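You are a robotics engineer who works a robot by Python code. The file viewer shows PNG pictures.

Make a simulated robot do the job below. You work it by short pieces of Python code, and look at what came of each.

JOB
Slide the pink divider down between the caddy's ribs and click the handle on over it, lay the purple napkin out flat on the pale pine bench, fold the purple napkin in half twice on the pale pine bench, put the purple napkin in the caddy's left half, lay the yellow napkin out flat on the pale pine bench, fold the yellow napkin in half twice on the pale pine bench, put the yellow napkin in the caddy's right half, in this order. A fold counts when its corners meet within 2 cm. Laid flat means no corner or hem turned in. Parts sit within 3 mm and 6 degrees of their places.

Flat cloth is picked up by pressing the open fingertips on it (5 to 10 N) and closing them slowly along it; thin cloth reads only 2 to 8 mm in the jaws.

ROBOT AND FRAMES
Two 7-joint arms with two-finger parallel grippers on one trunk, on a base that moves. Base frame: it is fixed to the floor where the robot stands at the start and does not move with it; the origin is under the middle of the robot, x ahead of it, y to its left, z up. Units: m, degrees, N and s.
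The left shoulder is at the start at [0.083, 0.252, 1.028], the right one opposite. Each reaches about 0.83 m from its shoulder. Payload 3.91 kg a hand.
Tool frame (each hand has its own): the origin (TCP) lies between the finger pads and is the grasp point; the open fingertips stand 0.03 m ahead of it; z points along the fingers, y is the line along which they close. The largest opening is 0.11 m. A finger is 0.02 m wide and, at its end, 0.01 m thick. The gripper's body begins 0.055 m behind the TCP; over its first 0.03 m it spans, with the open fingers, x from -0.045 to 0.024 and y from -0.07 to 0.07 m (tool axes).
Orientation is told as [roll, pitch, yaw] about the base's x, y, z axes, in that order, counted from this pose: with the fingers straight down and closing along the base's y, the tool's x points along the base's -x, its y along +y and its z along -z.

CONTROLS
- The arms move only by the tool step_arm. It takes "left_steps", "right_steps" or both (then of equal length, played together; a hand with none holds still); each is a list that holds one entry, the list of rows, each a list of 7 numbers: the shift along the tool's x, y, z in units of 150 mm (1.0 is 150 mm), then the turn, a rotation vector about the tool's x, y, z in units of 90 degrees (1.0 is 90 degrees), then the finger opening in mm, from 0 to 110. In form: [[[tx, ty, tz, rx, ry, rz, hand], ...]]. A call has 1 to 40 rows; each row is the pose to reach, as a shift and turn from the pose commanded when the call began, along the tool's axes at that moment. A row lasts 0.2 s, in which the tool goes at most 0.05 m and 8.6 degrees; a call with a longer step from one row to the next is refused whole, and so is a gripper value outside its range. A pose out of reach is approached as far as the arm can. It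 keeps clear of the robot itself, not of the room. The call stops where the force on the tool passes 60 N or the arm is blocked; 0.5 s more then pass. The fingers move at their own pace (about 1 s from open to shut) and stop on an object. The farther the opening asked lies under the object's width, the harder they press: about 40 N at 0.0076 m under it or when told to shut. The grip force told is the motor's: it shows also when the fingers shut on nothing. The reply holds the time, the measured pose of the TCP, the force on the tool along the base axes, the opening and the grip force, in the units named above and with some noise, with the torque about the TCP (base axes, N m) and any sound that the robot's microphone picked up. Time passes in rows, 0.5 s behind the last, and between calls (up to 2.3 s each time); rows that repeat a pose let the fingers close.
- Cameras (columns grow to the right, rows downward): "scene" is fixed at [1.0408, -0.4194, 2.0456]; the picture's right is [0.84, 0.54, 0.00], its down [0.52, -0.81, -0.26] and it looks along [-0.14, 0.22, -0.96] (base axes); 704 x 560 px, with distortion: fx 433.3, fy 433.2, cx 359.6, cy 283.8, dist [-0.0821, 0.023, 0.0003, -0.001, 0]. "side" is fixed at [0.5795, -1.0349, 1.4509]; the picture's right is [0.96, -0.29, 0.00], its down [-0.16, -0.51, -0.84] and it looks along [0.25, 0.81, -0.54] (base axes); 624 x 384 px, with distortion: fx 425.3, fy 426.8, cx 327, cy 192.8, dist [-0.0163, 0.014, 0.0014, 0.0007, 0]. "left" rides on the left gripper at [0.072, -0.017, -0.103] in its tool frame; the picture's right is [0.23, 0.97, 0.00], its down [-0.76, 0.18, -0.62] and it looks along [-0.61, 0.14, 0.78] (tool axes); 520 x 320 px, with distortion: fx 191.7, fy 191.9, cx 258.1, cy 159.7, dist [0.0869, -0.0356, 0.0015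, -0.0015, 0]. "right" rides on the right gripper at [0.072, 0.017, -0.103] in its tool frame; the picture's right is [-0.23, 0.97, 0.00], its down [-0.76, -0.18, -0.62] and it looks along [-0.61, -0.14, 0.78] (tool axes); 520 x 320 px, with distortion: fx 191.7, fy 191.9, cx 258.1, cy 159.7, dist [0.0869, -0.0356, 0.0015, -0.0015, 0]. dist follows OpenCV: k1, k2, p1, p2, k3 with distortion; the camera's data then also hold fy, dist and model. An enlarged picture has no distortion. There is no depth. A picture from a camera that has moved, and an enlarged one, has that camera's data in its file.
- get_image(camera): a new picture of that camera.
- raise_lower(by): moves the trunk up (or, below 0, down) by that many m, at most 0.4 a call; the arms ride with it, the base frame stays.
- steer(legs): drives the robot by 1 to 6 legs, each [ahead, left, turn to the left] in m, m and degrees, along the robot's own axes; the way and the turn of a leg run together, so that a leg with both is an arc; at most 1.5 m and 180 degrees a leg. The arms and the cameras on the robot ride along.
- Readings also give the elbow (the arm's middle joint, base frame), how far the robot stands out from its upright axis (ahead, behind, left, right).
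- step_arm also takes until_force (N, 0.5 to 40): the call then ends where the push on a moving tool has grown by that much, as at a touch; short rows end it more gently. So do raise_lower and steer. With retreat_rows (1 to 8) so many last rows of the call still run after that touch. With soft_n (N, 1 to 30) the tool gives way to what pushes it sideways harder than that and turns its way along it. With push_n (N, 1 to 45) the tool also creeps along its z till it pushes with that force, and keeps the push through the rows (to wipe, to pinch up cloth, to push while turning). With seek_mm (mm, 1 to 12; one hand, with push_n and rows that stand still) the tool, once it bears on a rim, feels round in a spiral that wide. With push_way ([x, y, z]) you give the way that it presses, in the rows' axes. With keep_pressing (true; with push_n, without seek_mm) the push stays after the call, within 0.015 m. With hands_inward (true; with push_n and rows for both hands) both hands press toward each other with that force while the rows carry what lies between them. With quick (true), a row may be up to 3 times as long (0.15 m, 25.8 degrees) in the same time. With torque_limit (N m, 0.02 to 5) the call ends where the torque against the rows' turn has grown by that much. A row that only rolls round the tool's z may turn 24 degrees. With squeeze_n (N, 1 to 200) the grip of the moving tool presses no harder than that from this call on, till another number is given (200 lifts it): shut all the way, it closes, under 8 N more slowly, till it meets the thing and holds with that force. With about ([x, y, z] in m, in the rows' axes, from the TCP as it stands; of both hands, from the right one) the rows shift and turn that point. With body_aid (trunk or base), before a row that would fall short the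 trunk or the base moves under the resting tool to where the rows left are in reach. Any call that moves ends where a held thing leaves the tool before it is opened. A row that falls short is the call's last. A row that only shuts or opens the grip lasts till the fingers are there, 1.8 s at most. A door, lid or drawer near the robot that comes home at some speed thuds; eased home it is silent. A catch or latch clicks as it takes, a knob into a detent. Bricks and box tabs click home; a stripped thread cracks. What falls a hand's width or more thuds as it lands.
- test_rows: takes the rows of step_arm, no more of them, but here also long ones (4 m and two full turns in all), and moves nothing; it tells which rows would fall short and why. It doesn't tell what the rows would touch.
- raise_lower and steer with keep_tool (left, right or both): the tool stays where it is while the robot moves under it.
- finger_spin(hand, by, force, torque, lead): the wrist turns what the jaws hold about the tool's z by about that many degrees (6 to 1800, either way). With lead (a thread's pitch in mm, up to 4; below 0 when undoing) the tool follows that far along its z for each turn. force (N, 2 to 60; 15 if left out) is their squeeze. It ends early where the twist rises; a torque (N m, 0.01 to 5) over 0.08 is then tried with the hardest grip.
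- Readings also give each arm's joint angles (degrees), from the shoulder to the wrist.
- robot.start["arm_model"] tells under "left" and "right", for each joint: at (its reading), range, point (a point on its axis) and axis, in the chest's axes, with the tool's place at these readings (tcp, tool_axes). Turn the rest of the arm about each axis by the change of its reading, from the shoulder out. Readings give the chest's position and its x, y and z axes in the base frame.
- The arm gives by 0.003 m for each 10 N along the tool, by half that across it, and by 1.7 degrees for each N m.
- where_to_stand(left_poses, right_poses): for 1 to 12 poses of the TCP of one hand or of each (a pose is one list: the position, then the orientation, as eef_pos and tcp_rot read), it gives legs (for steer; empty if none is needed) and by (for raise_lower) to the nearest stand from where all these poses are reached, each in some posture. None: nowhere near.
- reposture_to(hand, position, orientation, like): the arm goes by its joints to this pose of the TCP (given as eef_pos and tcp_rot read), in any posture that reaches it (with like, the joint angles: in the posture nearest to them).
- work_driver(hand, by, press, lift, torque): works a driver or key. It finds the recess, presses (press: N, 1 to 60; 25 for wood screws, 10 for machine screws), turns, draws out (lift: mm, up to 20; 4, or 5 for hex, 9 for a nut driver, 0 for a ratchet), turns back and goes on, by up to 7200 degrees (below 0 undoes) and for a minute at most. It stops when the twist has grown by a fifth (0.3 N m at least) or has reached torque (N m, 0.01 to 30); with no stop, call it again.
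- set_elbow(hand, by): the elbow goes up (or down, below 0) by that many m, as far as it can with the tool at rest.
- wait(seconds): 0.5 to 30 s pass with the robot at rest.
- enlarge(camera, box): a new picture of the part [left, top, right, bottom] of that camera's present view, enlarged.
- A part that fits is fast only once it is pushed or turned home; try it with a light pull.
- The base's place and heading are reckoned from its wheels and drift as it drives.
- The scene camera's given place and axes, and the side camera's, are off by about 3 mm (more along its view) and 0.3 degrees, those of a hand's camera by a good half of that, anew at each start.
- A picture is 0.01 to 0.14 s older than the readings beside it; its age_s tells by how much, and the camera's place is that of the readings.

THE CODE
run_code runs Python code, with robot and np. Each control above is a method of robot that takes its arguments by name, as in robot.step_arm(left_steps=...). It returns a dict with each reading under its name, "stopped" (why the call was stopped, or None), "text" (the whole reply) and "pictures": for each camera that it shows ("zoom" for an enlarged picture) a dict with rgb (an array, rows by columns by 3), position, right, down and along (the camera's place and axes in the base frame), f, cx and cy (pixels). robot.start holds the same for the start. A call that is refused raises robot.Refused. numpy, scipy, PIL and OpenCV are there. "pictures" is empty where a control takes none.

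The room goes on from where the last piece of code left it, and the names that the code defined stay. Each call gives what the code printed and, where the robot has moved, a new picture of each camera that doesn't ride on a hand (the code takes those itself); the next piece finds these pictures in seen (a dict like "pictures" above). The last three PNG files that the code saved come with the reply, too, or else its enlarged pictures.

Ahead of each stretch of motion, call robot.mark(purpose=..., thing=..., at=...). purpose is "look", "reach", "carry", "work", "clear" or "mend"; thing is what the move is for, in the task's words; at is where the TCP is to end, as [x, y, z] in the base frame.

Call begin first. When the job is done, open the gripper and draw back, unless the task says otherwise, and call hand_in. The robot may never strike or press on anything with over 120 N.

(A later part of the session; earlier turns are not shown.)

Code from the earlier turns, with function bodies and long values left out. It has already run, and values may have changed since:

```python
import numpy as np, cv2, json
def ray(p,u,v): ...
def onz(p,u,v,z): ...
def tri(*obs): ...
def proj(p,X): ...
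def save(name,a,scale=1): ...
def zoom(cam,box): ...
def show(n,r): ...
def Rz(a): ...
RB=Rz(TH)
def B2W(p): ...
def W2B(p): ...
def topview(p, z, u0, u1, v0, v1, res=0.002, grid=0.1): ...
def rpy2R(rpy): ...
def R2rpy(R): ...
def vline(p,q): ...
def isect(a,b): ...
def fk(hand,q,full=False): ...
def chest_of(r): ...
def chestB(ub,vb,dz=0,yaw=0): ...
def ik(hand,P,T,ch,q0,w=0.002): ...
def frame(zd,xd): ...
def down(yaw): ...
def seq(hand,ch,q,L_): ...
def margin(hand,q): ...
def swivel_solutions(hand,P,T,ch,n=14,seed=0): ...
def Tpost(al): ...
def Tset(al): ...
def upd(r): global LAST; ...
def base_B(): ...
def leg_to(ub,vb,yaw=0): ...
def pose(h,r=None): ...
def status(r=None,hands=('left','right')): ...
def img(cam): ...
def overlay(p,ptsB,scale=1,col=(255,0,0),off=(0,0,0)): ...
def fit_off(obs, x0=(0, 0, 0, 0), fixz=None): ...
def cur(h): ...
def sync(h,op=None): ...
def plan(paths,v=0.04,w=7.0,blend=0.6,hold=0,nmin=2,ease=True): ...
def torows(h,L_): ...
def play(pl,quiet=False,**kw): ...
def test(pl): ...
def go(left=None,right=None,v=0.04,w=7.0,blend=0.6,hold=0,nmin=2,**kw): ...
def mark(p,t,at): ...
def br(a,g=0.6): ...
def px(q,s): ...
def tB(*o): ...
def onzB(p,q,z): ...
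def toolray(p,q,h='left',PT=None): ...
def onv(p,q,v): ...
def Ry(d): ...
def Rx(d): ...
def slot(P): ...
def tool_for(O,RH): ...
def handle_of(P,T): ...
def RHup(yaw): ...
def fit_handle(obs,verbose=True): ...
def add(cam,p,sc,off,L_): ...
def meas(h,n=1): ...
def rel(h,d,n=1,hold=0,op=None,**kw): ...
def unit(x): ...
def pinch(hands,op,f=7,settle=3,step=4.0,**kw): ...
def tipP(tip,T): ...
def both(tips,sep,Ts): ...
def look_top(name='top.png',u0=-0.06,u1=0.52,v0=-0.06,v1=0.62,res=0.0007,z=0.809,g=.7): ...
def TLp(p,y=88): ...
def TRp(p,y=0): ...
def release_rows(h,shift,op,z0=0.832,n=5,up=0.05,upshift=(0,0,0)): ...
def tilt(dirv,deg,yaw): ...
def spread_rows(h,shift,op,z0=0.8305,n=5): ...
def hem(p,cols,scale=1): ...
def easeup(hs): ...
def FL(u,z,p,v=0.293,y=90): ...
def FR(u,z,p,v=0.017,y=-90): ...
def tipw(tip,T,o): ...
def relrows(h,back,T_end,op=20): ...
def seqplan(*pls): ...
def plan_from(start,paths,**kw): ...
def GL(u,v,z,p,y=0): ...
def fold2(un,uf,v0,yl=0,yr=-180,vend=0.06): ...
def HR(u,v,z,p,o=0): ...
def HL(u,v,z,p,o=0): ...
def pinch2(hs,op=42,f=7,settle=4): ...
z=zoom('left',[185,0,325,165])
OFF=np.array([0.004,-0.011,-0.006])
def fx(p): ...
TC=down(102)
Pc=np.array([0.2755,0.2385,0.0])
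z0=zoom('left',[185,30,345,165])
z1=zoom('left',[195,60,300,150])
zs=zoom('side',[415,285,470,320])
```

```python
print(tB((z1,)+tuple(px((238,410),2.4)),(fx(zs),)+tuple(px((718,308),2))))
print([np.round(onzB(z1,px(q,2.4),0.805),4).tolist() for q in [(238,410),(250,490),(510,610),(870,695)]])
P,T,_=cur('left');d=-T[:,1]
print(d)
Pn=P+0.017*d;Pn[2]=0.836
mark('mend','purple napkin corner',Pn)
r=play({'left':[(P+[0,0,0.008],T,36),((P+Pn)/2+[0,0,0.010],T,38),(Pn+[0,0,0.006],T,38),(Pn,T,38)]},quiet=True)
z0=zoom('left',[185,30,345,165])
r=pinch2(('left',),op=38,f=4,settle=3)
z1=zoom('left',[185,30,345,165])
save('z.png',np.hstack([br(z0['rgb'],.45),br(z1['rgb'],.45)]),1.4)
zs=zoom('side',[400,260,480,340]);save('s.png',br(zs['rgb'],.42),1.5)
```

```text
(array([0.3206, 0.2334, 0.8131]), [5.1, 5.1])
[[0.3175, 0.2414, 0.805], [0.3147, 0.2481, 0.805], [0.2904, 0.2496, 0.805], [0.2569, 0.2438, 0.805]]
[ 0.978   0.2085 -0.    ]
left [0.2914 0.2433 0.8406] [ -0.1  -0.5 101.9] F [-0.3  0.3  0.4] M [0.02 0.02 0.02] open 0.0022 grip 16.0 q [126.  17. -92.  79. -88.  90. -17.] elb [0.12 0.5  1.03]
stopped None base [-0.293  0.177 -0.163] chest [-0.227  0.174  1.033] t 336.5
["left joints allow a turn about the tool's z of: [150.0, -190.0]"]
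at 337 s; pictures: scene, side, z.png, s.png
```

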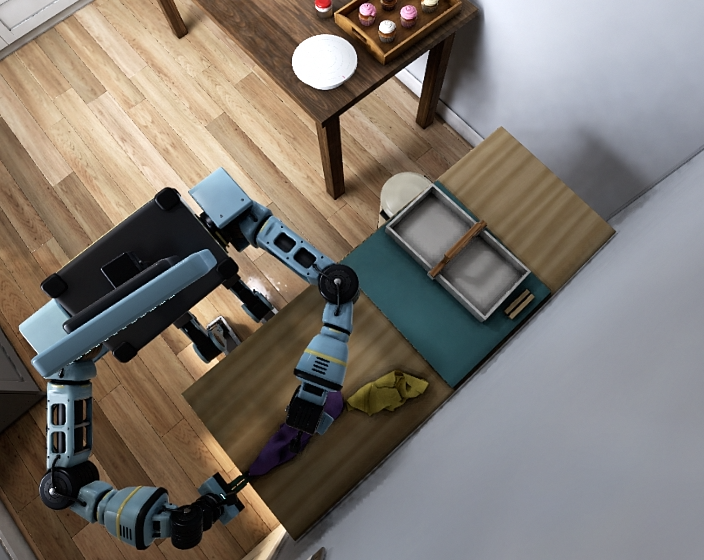

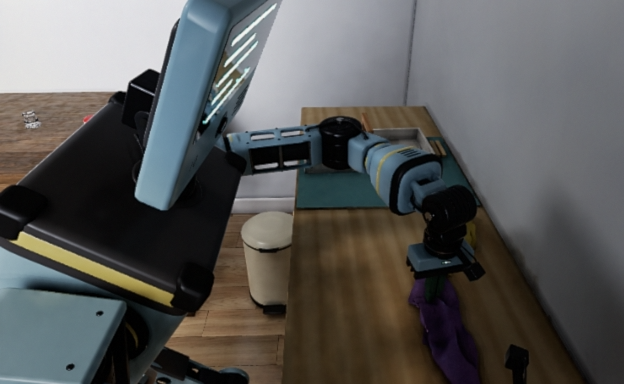

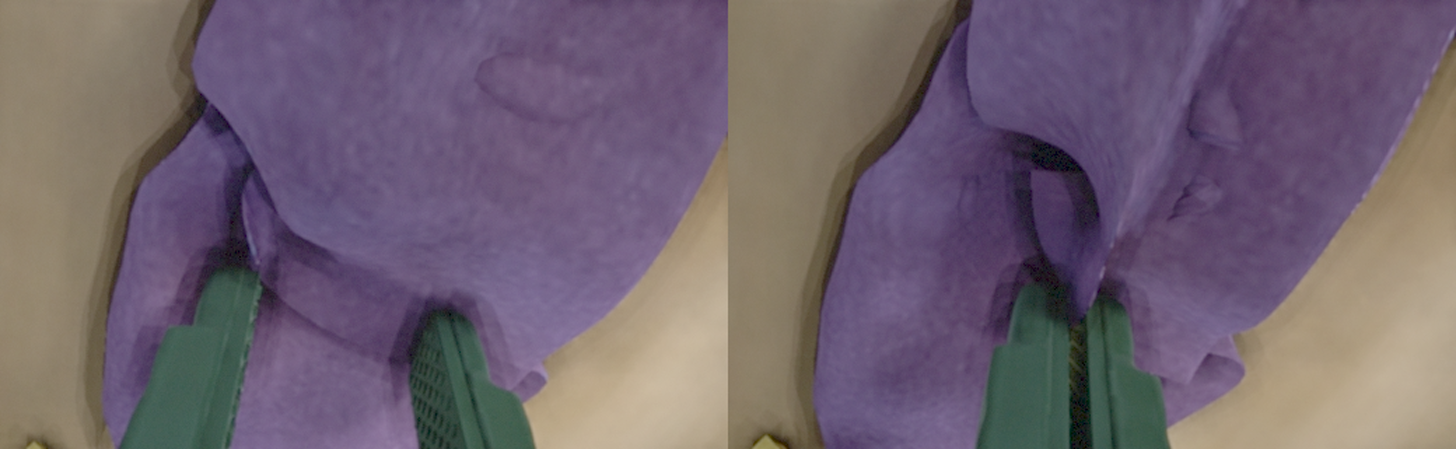

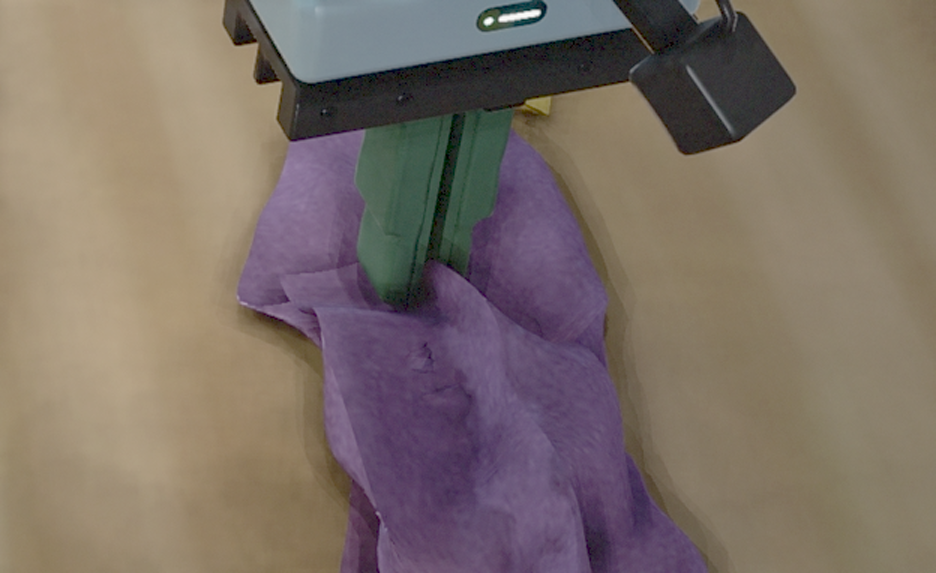

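```python
mark('mend','purple napkin',[0.29,0.245,0.90])
r=go(left=[(tipP([0.29,0.246,0.875],down(98)),down(98),0)],right=[HR(0.297,0.003,0.875,22)],v=0.02)
z1=zoom('left',[165,0,365,175]);save('z.png',br(z1['rgb'],.45),1.8)
zs=zoom('side',[390,230,510,384]);save('s.png',br(zs['rgb'],.42),1.8)
```

```text
left [0.2918 0.2469 0.9056] [ 0.1  0.  98.1] F [-0.2  0.4  0.6] M [-0.01 -0.    0.02] open 0.0022 grip 16.4 q [131.  18. -88.  78. -84.  95. -22.] elb [0.11 0.5  1.07]
right [ 0.2966 -0.0063  0.8968] [ -0.4  21.4 -90.2] F [-0.9  0.5  0.8] M [-0.01 -0.02  0.02] open 0.0025 grip 35.3 q [124.  40. -80.  86. -76.  84. -44.] elb [ 0.06 -0.27  1.03]
stopped None base [-0.293  0.178 -0.163] chest [-0.226  0.174  1.033] t 338.2
["left joints allow a turn about the tool's z of: [150.0, -190.0]", "right joints allow a turn about the tool's z of: [220.0, -130.0]"]
at 338 s; pictures: scene, side, z.png, s.png
```

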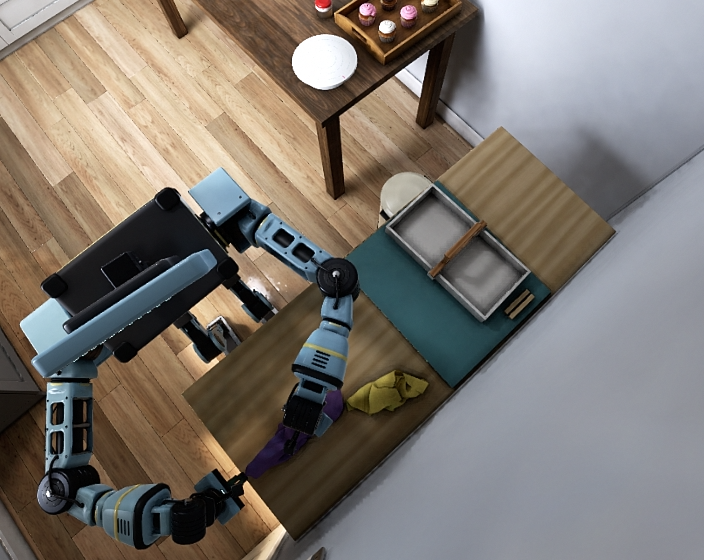

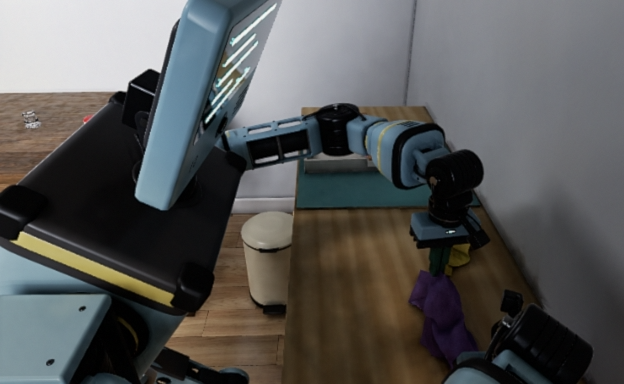

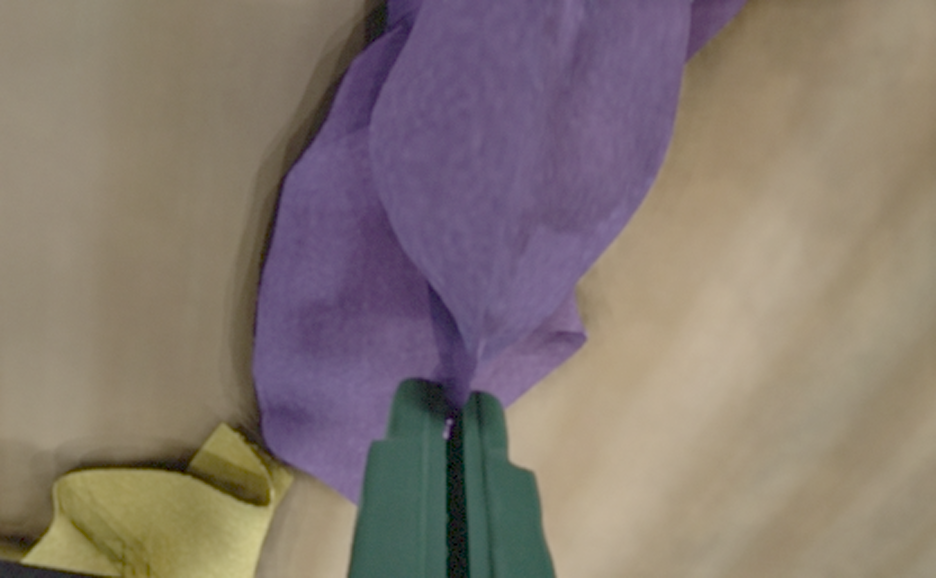

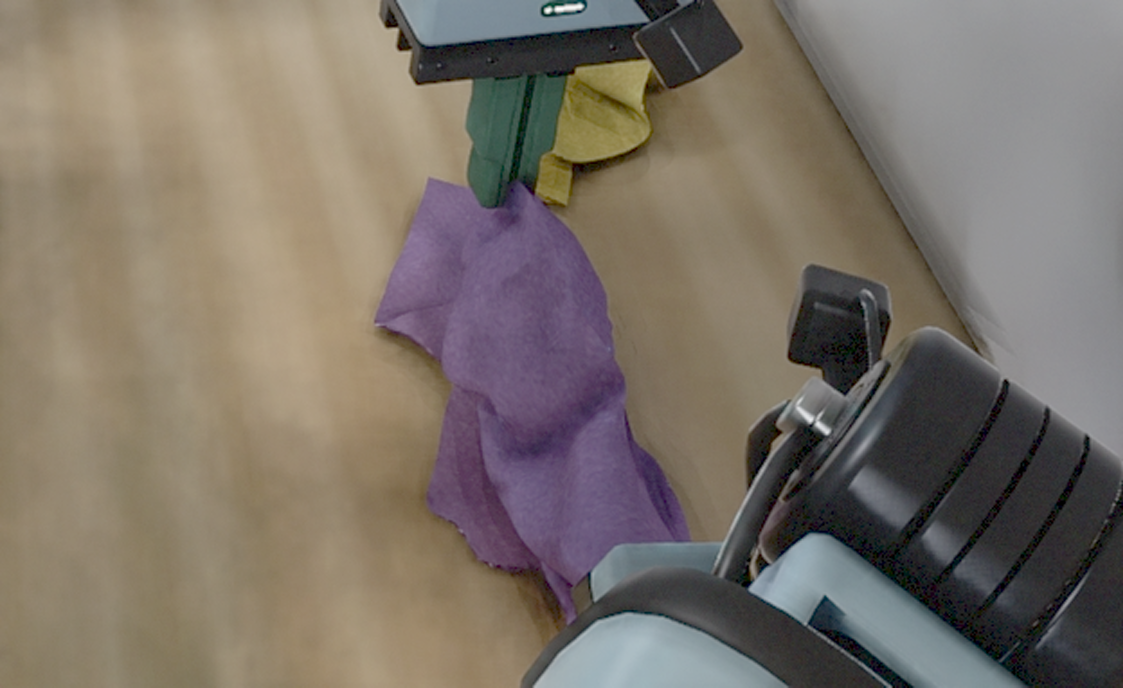

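```python
Lw=[FL(0.275,0.99,-12,0.262,93),FL(0.29,1.10,-26,0.279),FL(0.30,1.125,-30,0.281)]
Rw=[(tipP([0.278,0.006,0.99],Ry(-12)@Rx(8)@down(-90)),Ry(-12)@Rx(8)@down(-90),0),FR(0.29,1.10,-26,0.013),FR(0.30,1.125,-30,0.013)]
pl=plan({'left':Lw,'right':Rw},v=0.028);test(pl)
mark('mend','purple napkin',Lw[-1][0])
r=play(pl)
La=img('left');Ra=img('right')
save('a.png',np.hstack([br(La['rgb'],.6),br(Ra['rgb'],.6)]),1.5)
zs=zoom('scene',[200,350,380,540]);save('c.png',br(zs['rgb'],.5))
```

```text
12 rows: every row is in reach
left [0.2842 0.2826 1.149 ] [-30.   -0.3  90.3] F [ 0.3 -0.1  0.6] M [-0.03  0.    0.03] open 0.0022 grip 16.4 q [154.  23. -80.  84. -91. 100. -29.] elb [0.06 0.53 1.19]
right [0.2885 0.0146 1.1451] [ 29.7  -0.6 -89.8] F [ 1.1  0.3 -0.4] M [-0.01  0.05 -0.02] open 0.0025 grip 35.7 q [153.  30. -79.  87. -92. 100. -34.] elb [ 0.06 -0.22  1.17]
stopped None base [-0.293  0.178 -0.163] chest [-0.227  0.174  1.034] t 341.1
["left joints allow a turn about the tool's z of: [140.0, -200.0]", "right joints allow a turn about the tool's z of: [200.0, -130.0]"]
at 343 s; pictures: scene, side, a.png, c.png
```

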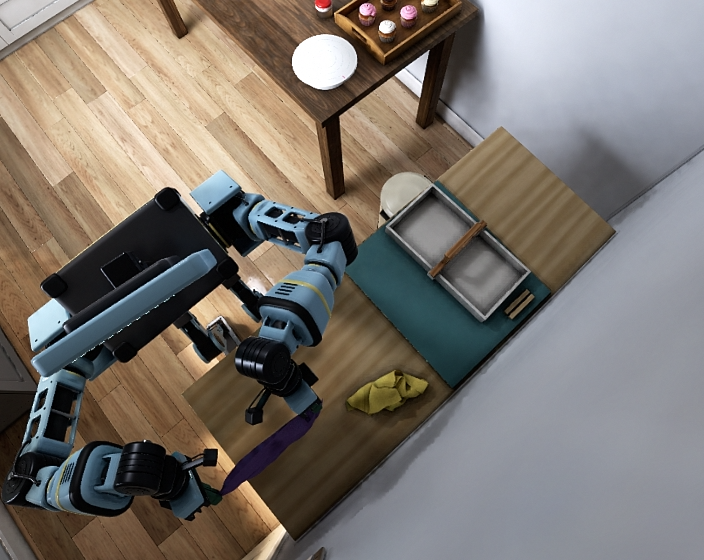

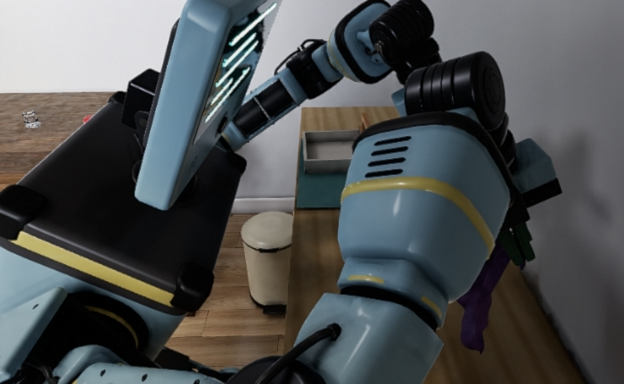

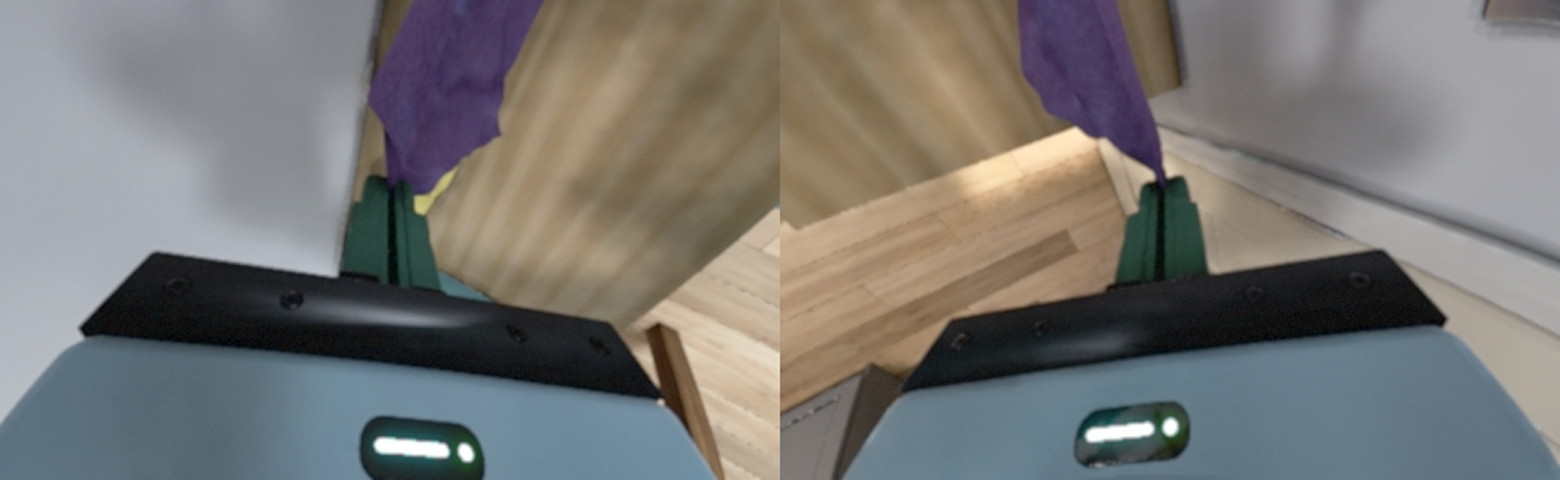

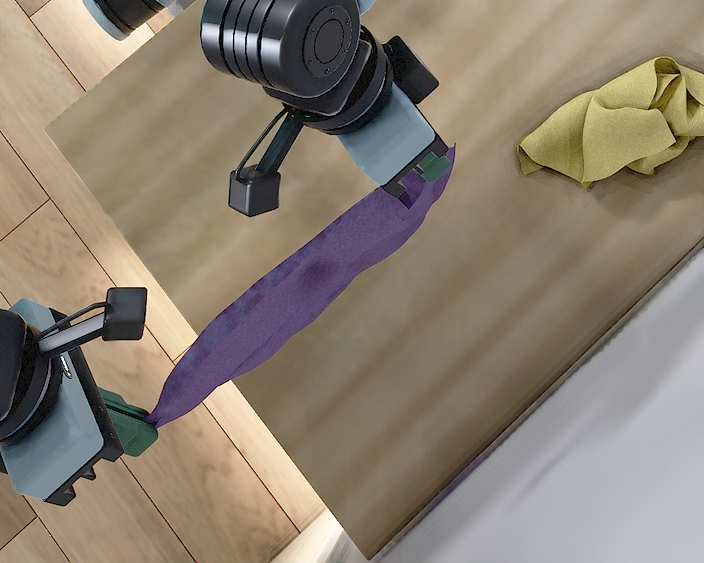

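```python
ws=[(0.35,1.11,-30),(0.35,1.07,-28),(0.31,1.03,-26),(0.21,0.945,-16),(0.14,0.90,-9)]
Lw=[FL(u,z,p,0.286) for u,z,p in ws];Rw=[FR(u,z,p,0.011) for u,z,p in ws]
mark('work','purple napkin, first fold',Lw[-1][0])
r=go(left=Lw,right=Rw,v=0.025)
La=img('left');Ra=img('right')
save('a.png',np.hstack([br(La['rgb'],.6),br(Ra['rgb'],.6)]),1.5)
p=look_top(u0=0.0,u1=0.42,v0=-0.04,v1=0.38,res=0.0005)
```

```text
left [0.1367 0.2874 0.9295] [-8.9  0.  90. ] F [-0.8  0.4  0.6] M [-0.01 -0.01  0.  ] open 0.0022 grip 16.5 q [136.  35. -85. 123. -84.  94.  -2.] elb [0.07 0.59 1.09]
right [0.1366 0.0125 0.9247] [  8.6  -0.6 -90. ] F [1.  0.2 0.1] M [-0.02 -0.03 -0.02] open 0.0025 grip 35.6 q [136.  44. -86. 126. -84.  95.  -7.] elb [ 0.05 -0.29  1.08]
stopped None base [-0.293  0.178 -0.163] chest [-0.225  0.174  1.035] t 347.3
["left joints allow a turn about the tool's z of: [170.0, -170.0]", "right joints allow a turn about the tool's z of: [180.0, -160.0]"]
at 347 s; pictures: scene, side, a.png, top.png
```

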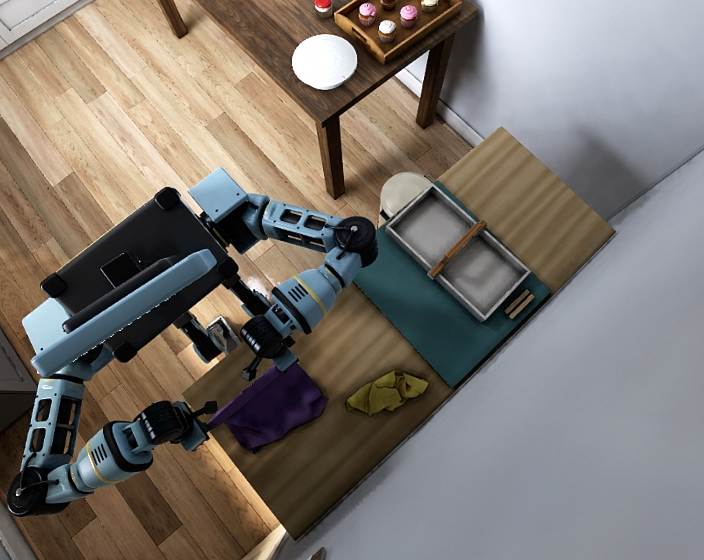

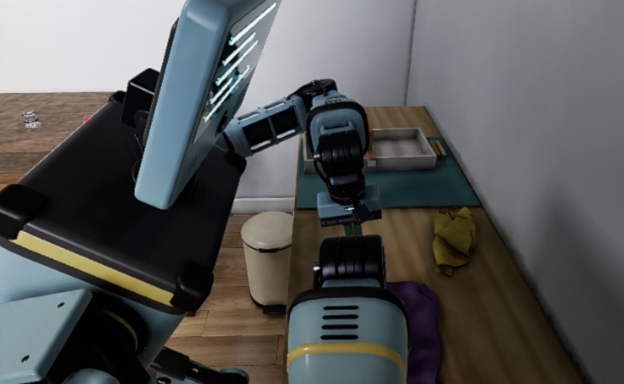

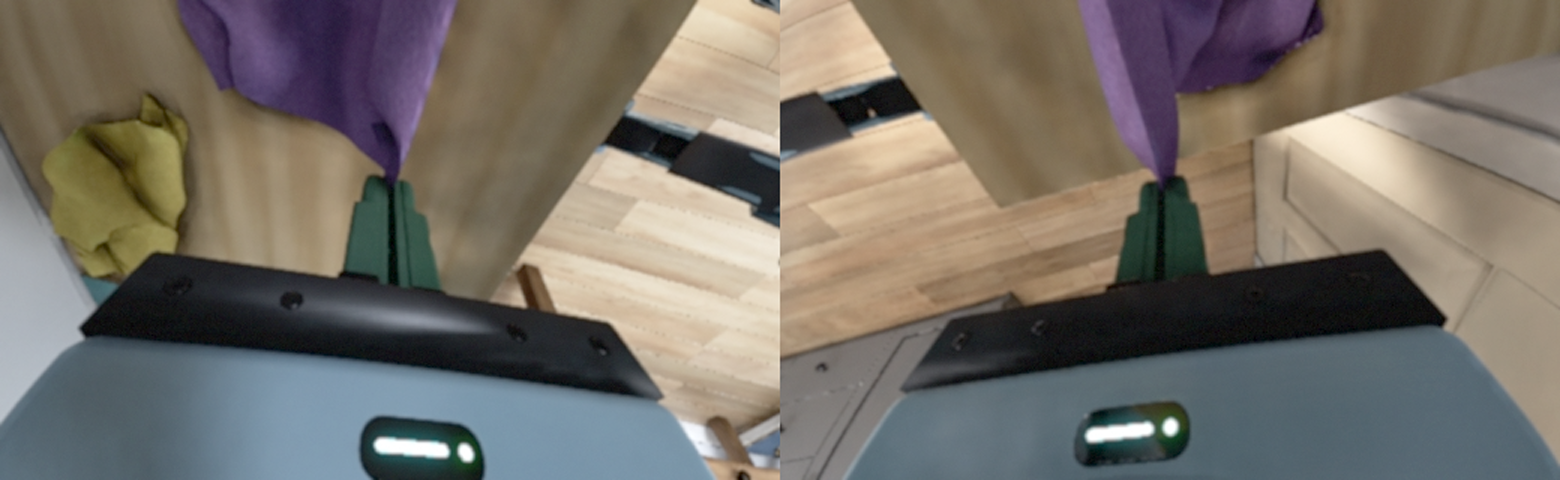

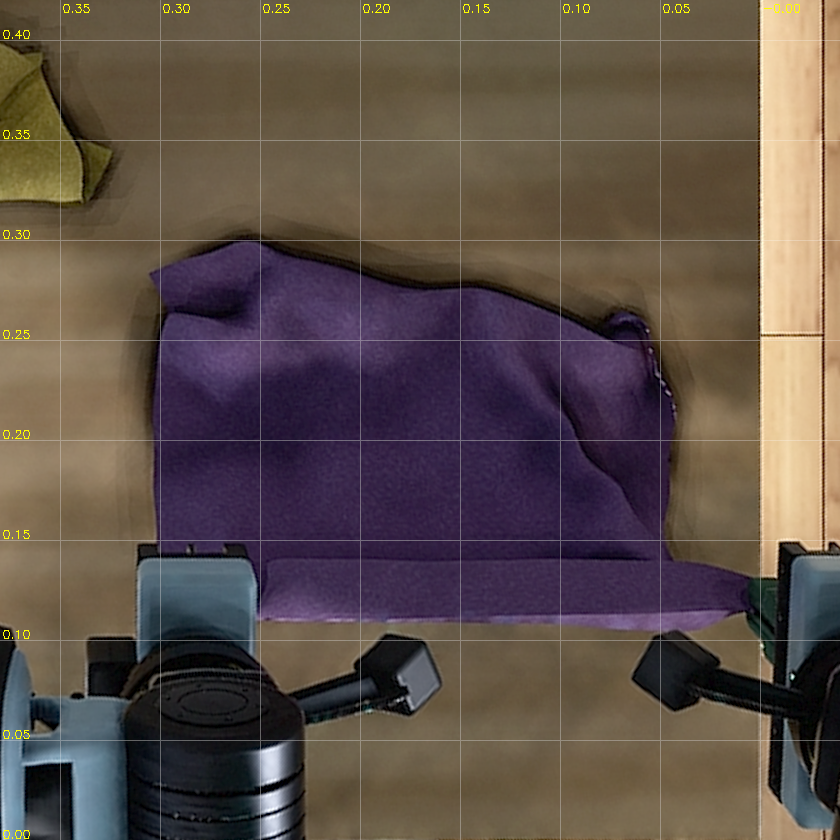

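```python
zs=zoom('scene',[222,415,277,465]);save('c.png',br(zs['rgb'],.4),1.6)
z1=zoom('right',[250,0,380,85]);save('z.png',br(z1['rgb'],.4),2.4)
z2=zoom('side',[390,330,460,384]);save('s.png',br(z2['rgb'],.4),1.6)
```

```text
at 347 s; pictures: c.png, z.png, s.png
```

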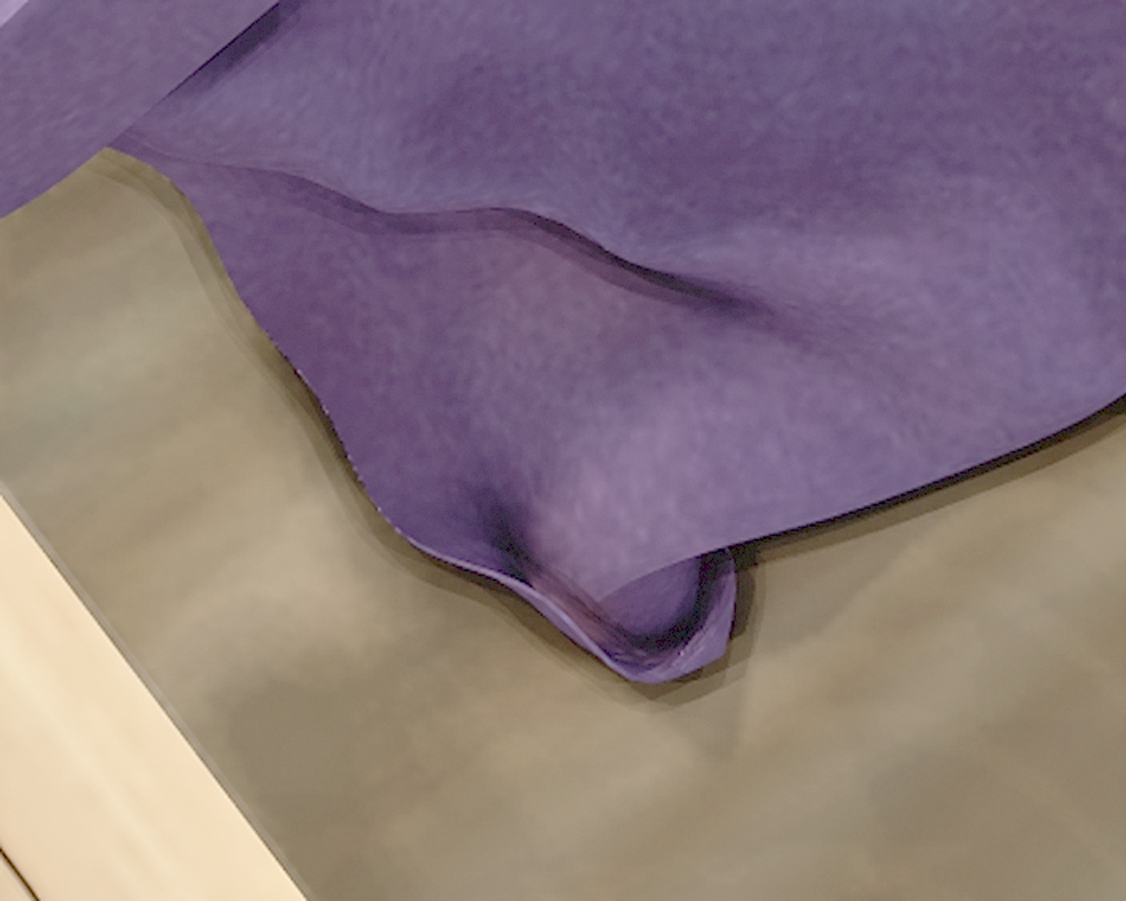

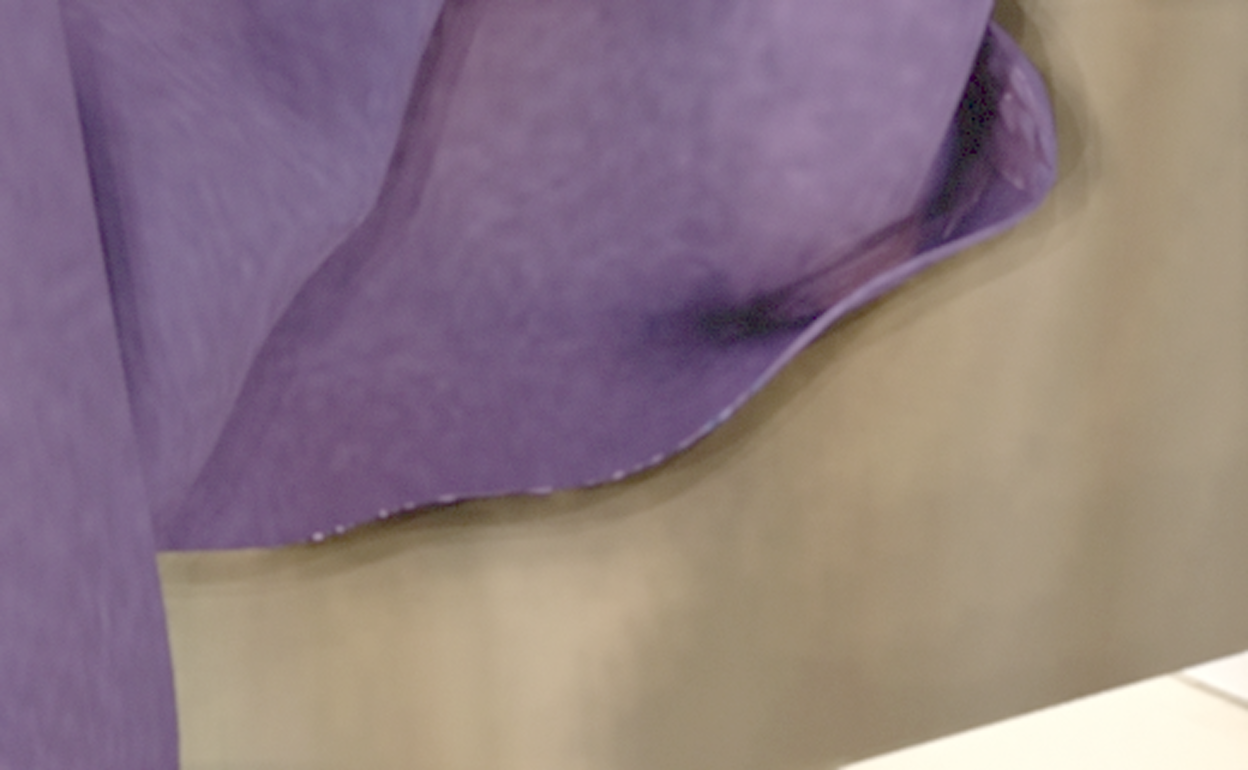

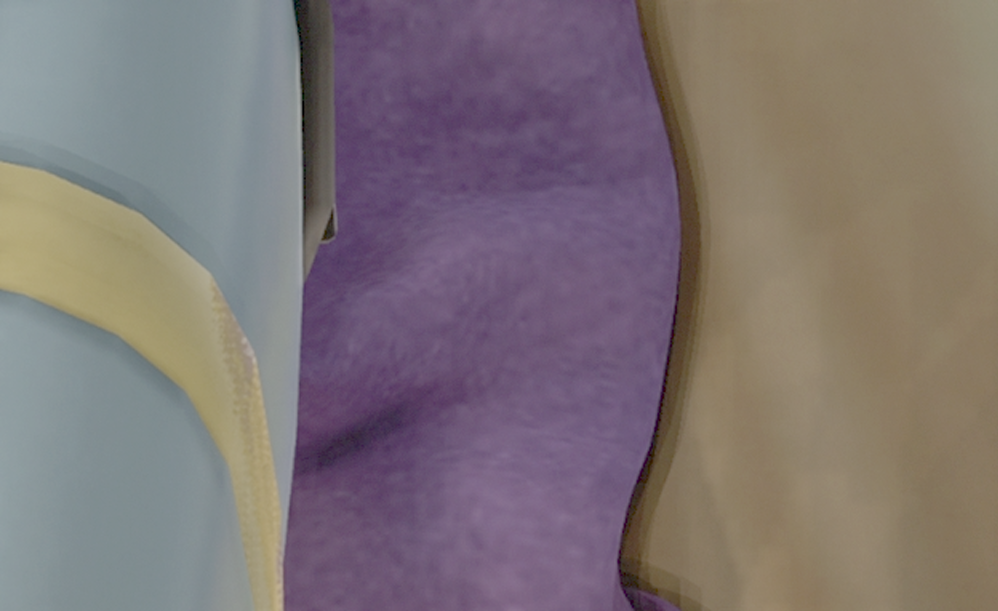

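```python
ws=[(0.125,0.98,-14),(0.09,1.07,-22),(0.06,1.10,-24)]
ws2=[(0.075,1.085,-24),(0.125,1.035,-18),(0.235,0.925,-6),(0.33,0.85,0),(0.378,0.828,0),(0.368,0.81,0)]
for vv in (0,):
    test(plan({'left':[FL(u,z,p,0.286) for u,z,p in ws+ws2],'right':[FR(u,z,p,0.011) for u,z,p in ws+ws2]},v=0.026))
```

```text
28 rows: left hand would fall short: row 8, 9, 10, 11 (row 8: the arm would meet the robot's body; short by 0.02 m and 1.0 degrees; another posture of the arm reaches the last pose; with body_aid the robot looks for a place from which the rows are in reach)
right hand would fall short: row 9, 10 (row 9: the arm would meet the robot's body; short by 0.011 m and 1.0 degrees; another posture of the arm reaches the last pose; with body_aid the robot looks for a place from which the rows are in reach)
at 347 s; pictures: scene, side
```

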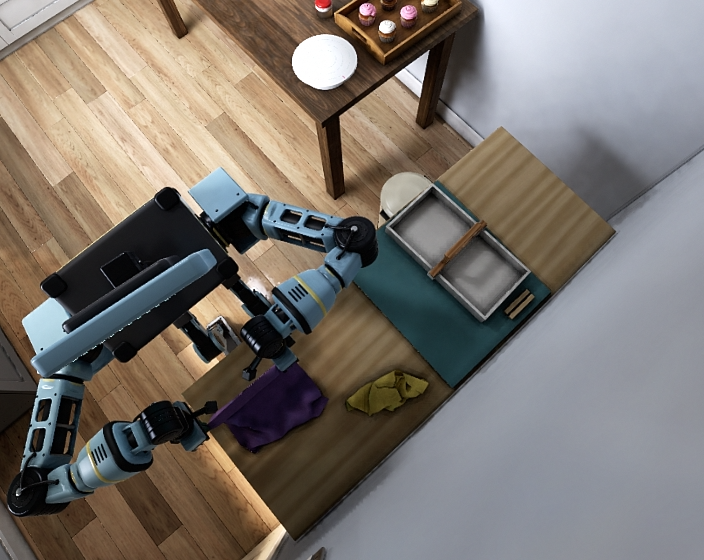

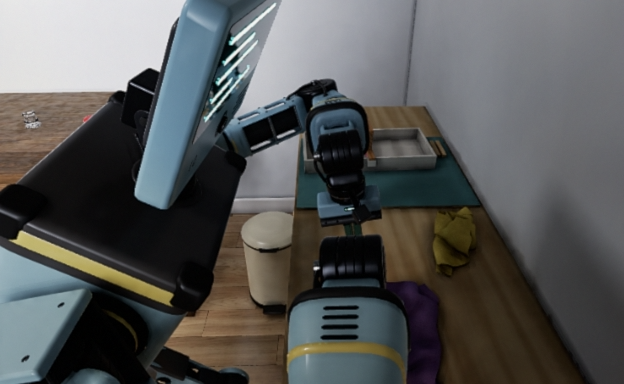

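```python
for pt,u0 in ((-10,0.06),(-5,0.06),(0,0.06),(-12,0.075)):
    ws=[(0.125,0.98,-9),(0.09,1.07,pt),(u0,1.095,pt)]
    ws2=[(u0+0.015,1.08,pt),(0.125,1.035,pt),(0.235,0.925,pt/2),(0.33,0.85,0),(0.378,0.828,0),(0.368,0.81,0)]
    print(pt,u0);test(plan({'left':[FL(u,z,p,0.286) for u,z,p in ws+ws2],'right':[FR(u,z,p,0.011) for u,z,p in ws+ws2]},v=0.026))
```

```text
-10 0.06
28 rows: left hand would fall short: row 10 (row 10: the arm would meet the robot's body; short by 0.005 m and 0.0 degrees; another posture of the arm reaches the last pose; with body_aid the robot looks for a place from which the rows are in reach)
-5 0.06
28 rows: every row is in reach
0 0.06
28 rows: every row is in reach
-12 0.075
27 rows: every row is in reach
at 347 s; pictures: scene, side
```

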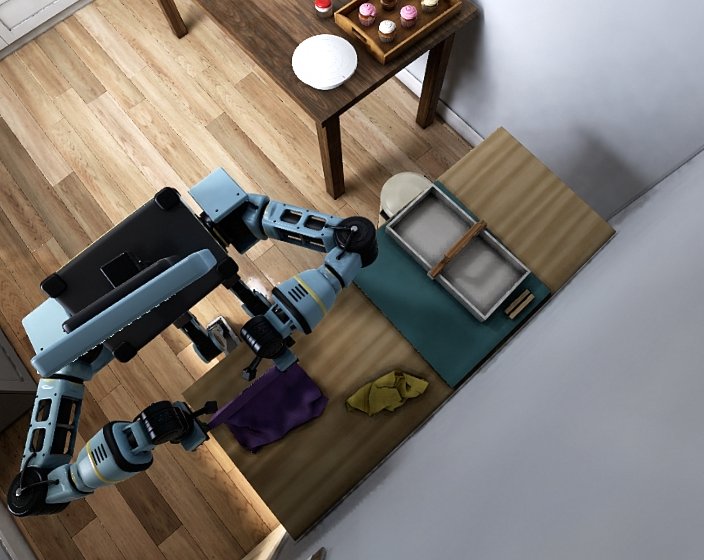

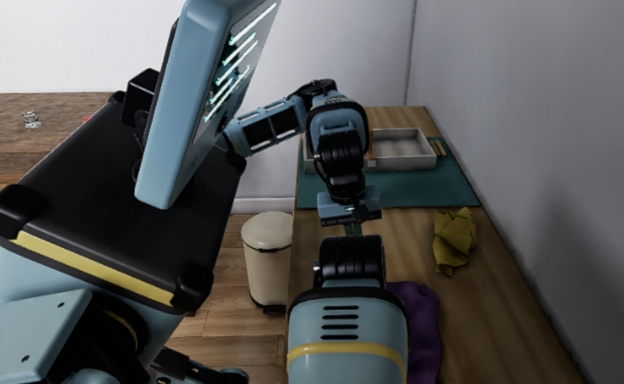

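```python
pt=-3
ws=[(0.125,0.98,-6),(0.09,1.07,pt),(0.065,1.10,pt)]
ws2=[(0.08,1.085,pt),(0.13,1.04,pt),(0.24,0.925,0),(0.33,0.852,0),(0.378,0.830,0),(0.368,0.812,0)]
mk=lambda w:dict(left=[FL(u,z,p,0.286) for u,z,p in w],right=[FR(u,z,p,0.011) for u,z,p in w])
test(plan(mk(ws+ws2),v=0.026))
mark('mend','purple napkin',[0.368,0.286,0.842])
go(**mk(ws),v=0.028,quiet=True)
z2=zoom('side',[260,150,460,384]);save('s.png',br(z2['rgb'],.45),1.4)
r=go(**mk(ws2),v=[0.025,0.025,0.025,0.025,0.02,0.01])
La=img('left');Ra=img('right')
save('a.png',np.hstack([br(La['rgb'],.6),br(Ra['rgb'],.6)]),1.5)
p=look_top(u0=0.0,u1=0.45,v0=-0.04,v1=0.38,res=0.0005)
```

```text
28 rows: every row is in reach
left [0.3694 0.287  0.8409] [-0.1  0.1 89.9] F [-0.7  0.   0.7] M [-0.   -0.03  0.02] open 0.0022 grip 16.4 q [127.  13. -93.  56. -87.  89. -48.] elb [0.12 0.47 1.03]
right [0.3703 0.0106 0.837 ] [ -0.4  -0.5 -89.8] F [0.5 0.2 0.1] M [ 0.01 -0.07 -0.01] open 0.0025 grip 34.9 q [127.  20. -94.  59. -86.  89. -51.] elb [ 0.11 -0.16  1.03]
stopped None base [-0.293  0.178 -0.163] chest [-0.225  0.175  1.032] t 355.6
["left joints allow a turn about the tool's z of: [120.0, -220.0]", "right joints allow a turn about the tool's z of: [220.0, -120.0]"]
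at 356 s; pictures: scene, side, s.png, a.png, top.png
```

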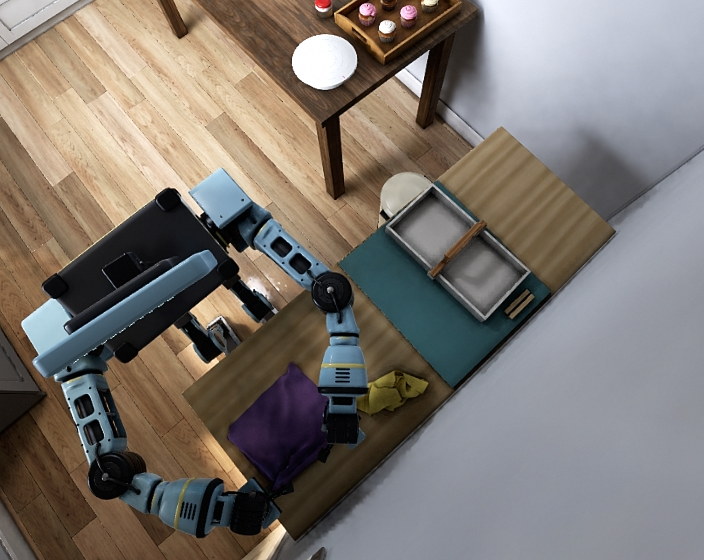

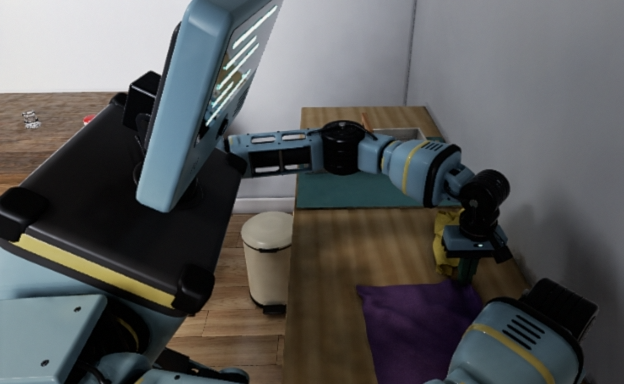

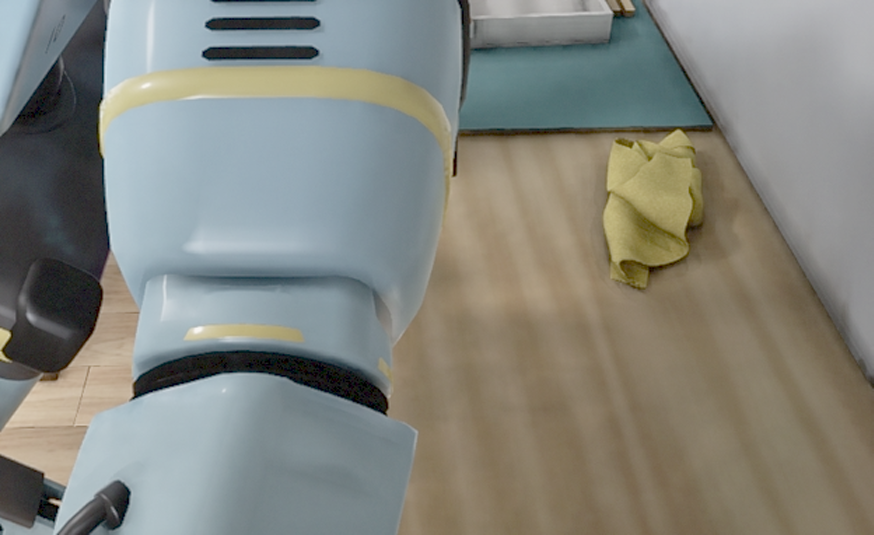

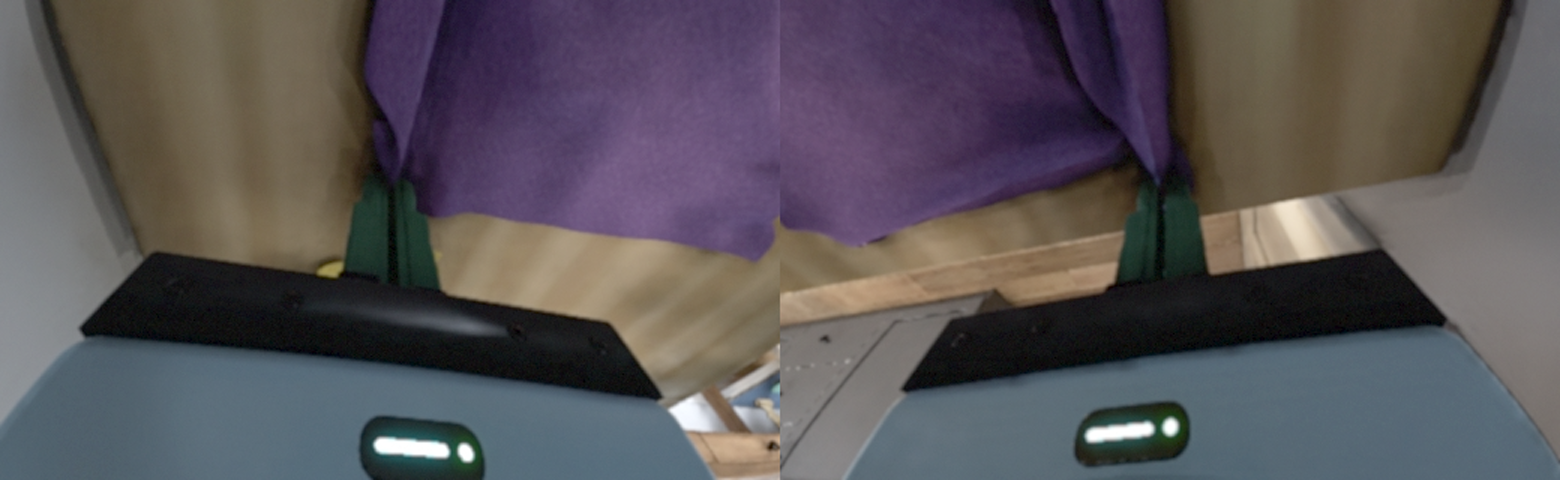

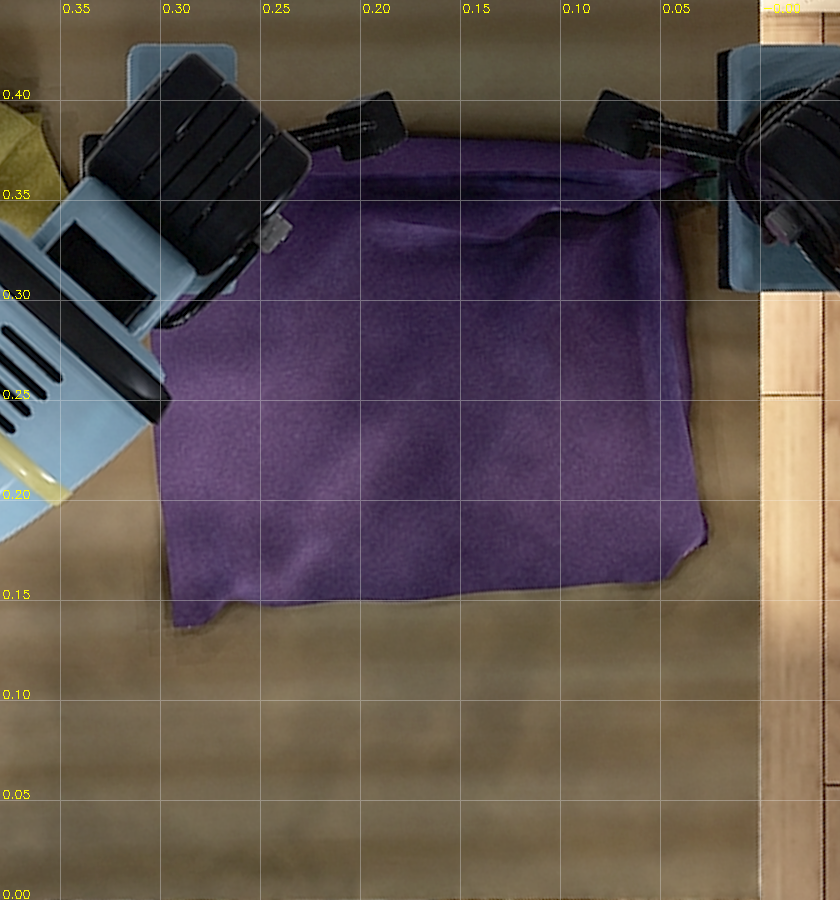

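```python
zs=zoom('scene',[218,400,288,490]);save('c.png',br(zs['rgb'],.4),1.8)
z1=zoom('right',[0,100,270,190]);save('z.png',br(z1['rgb'],.4),2.8)
z2=zoom('side',[345,275,465,384]);save('s.png',br(z2['rgb'],.4),2)
```

```text
at 356 s; pictures: c.png, z.png, s.png
```

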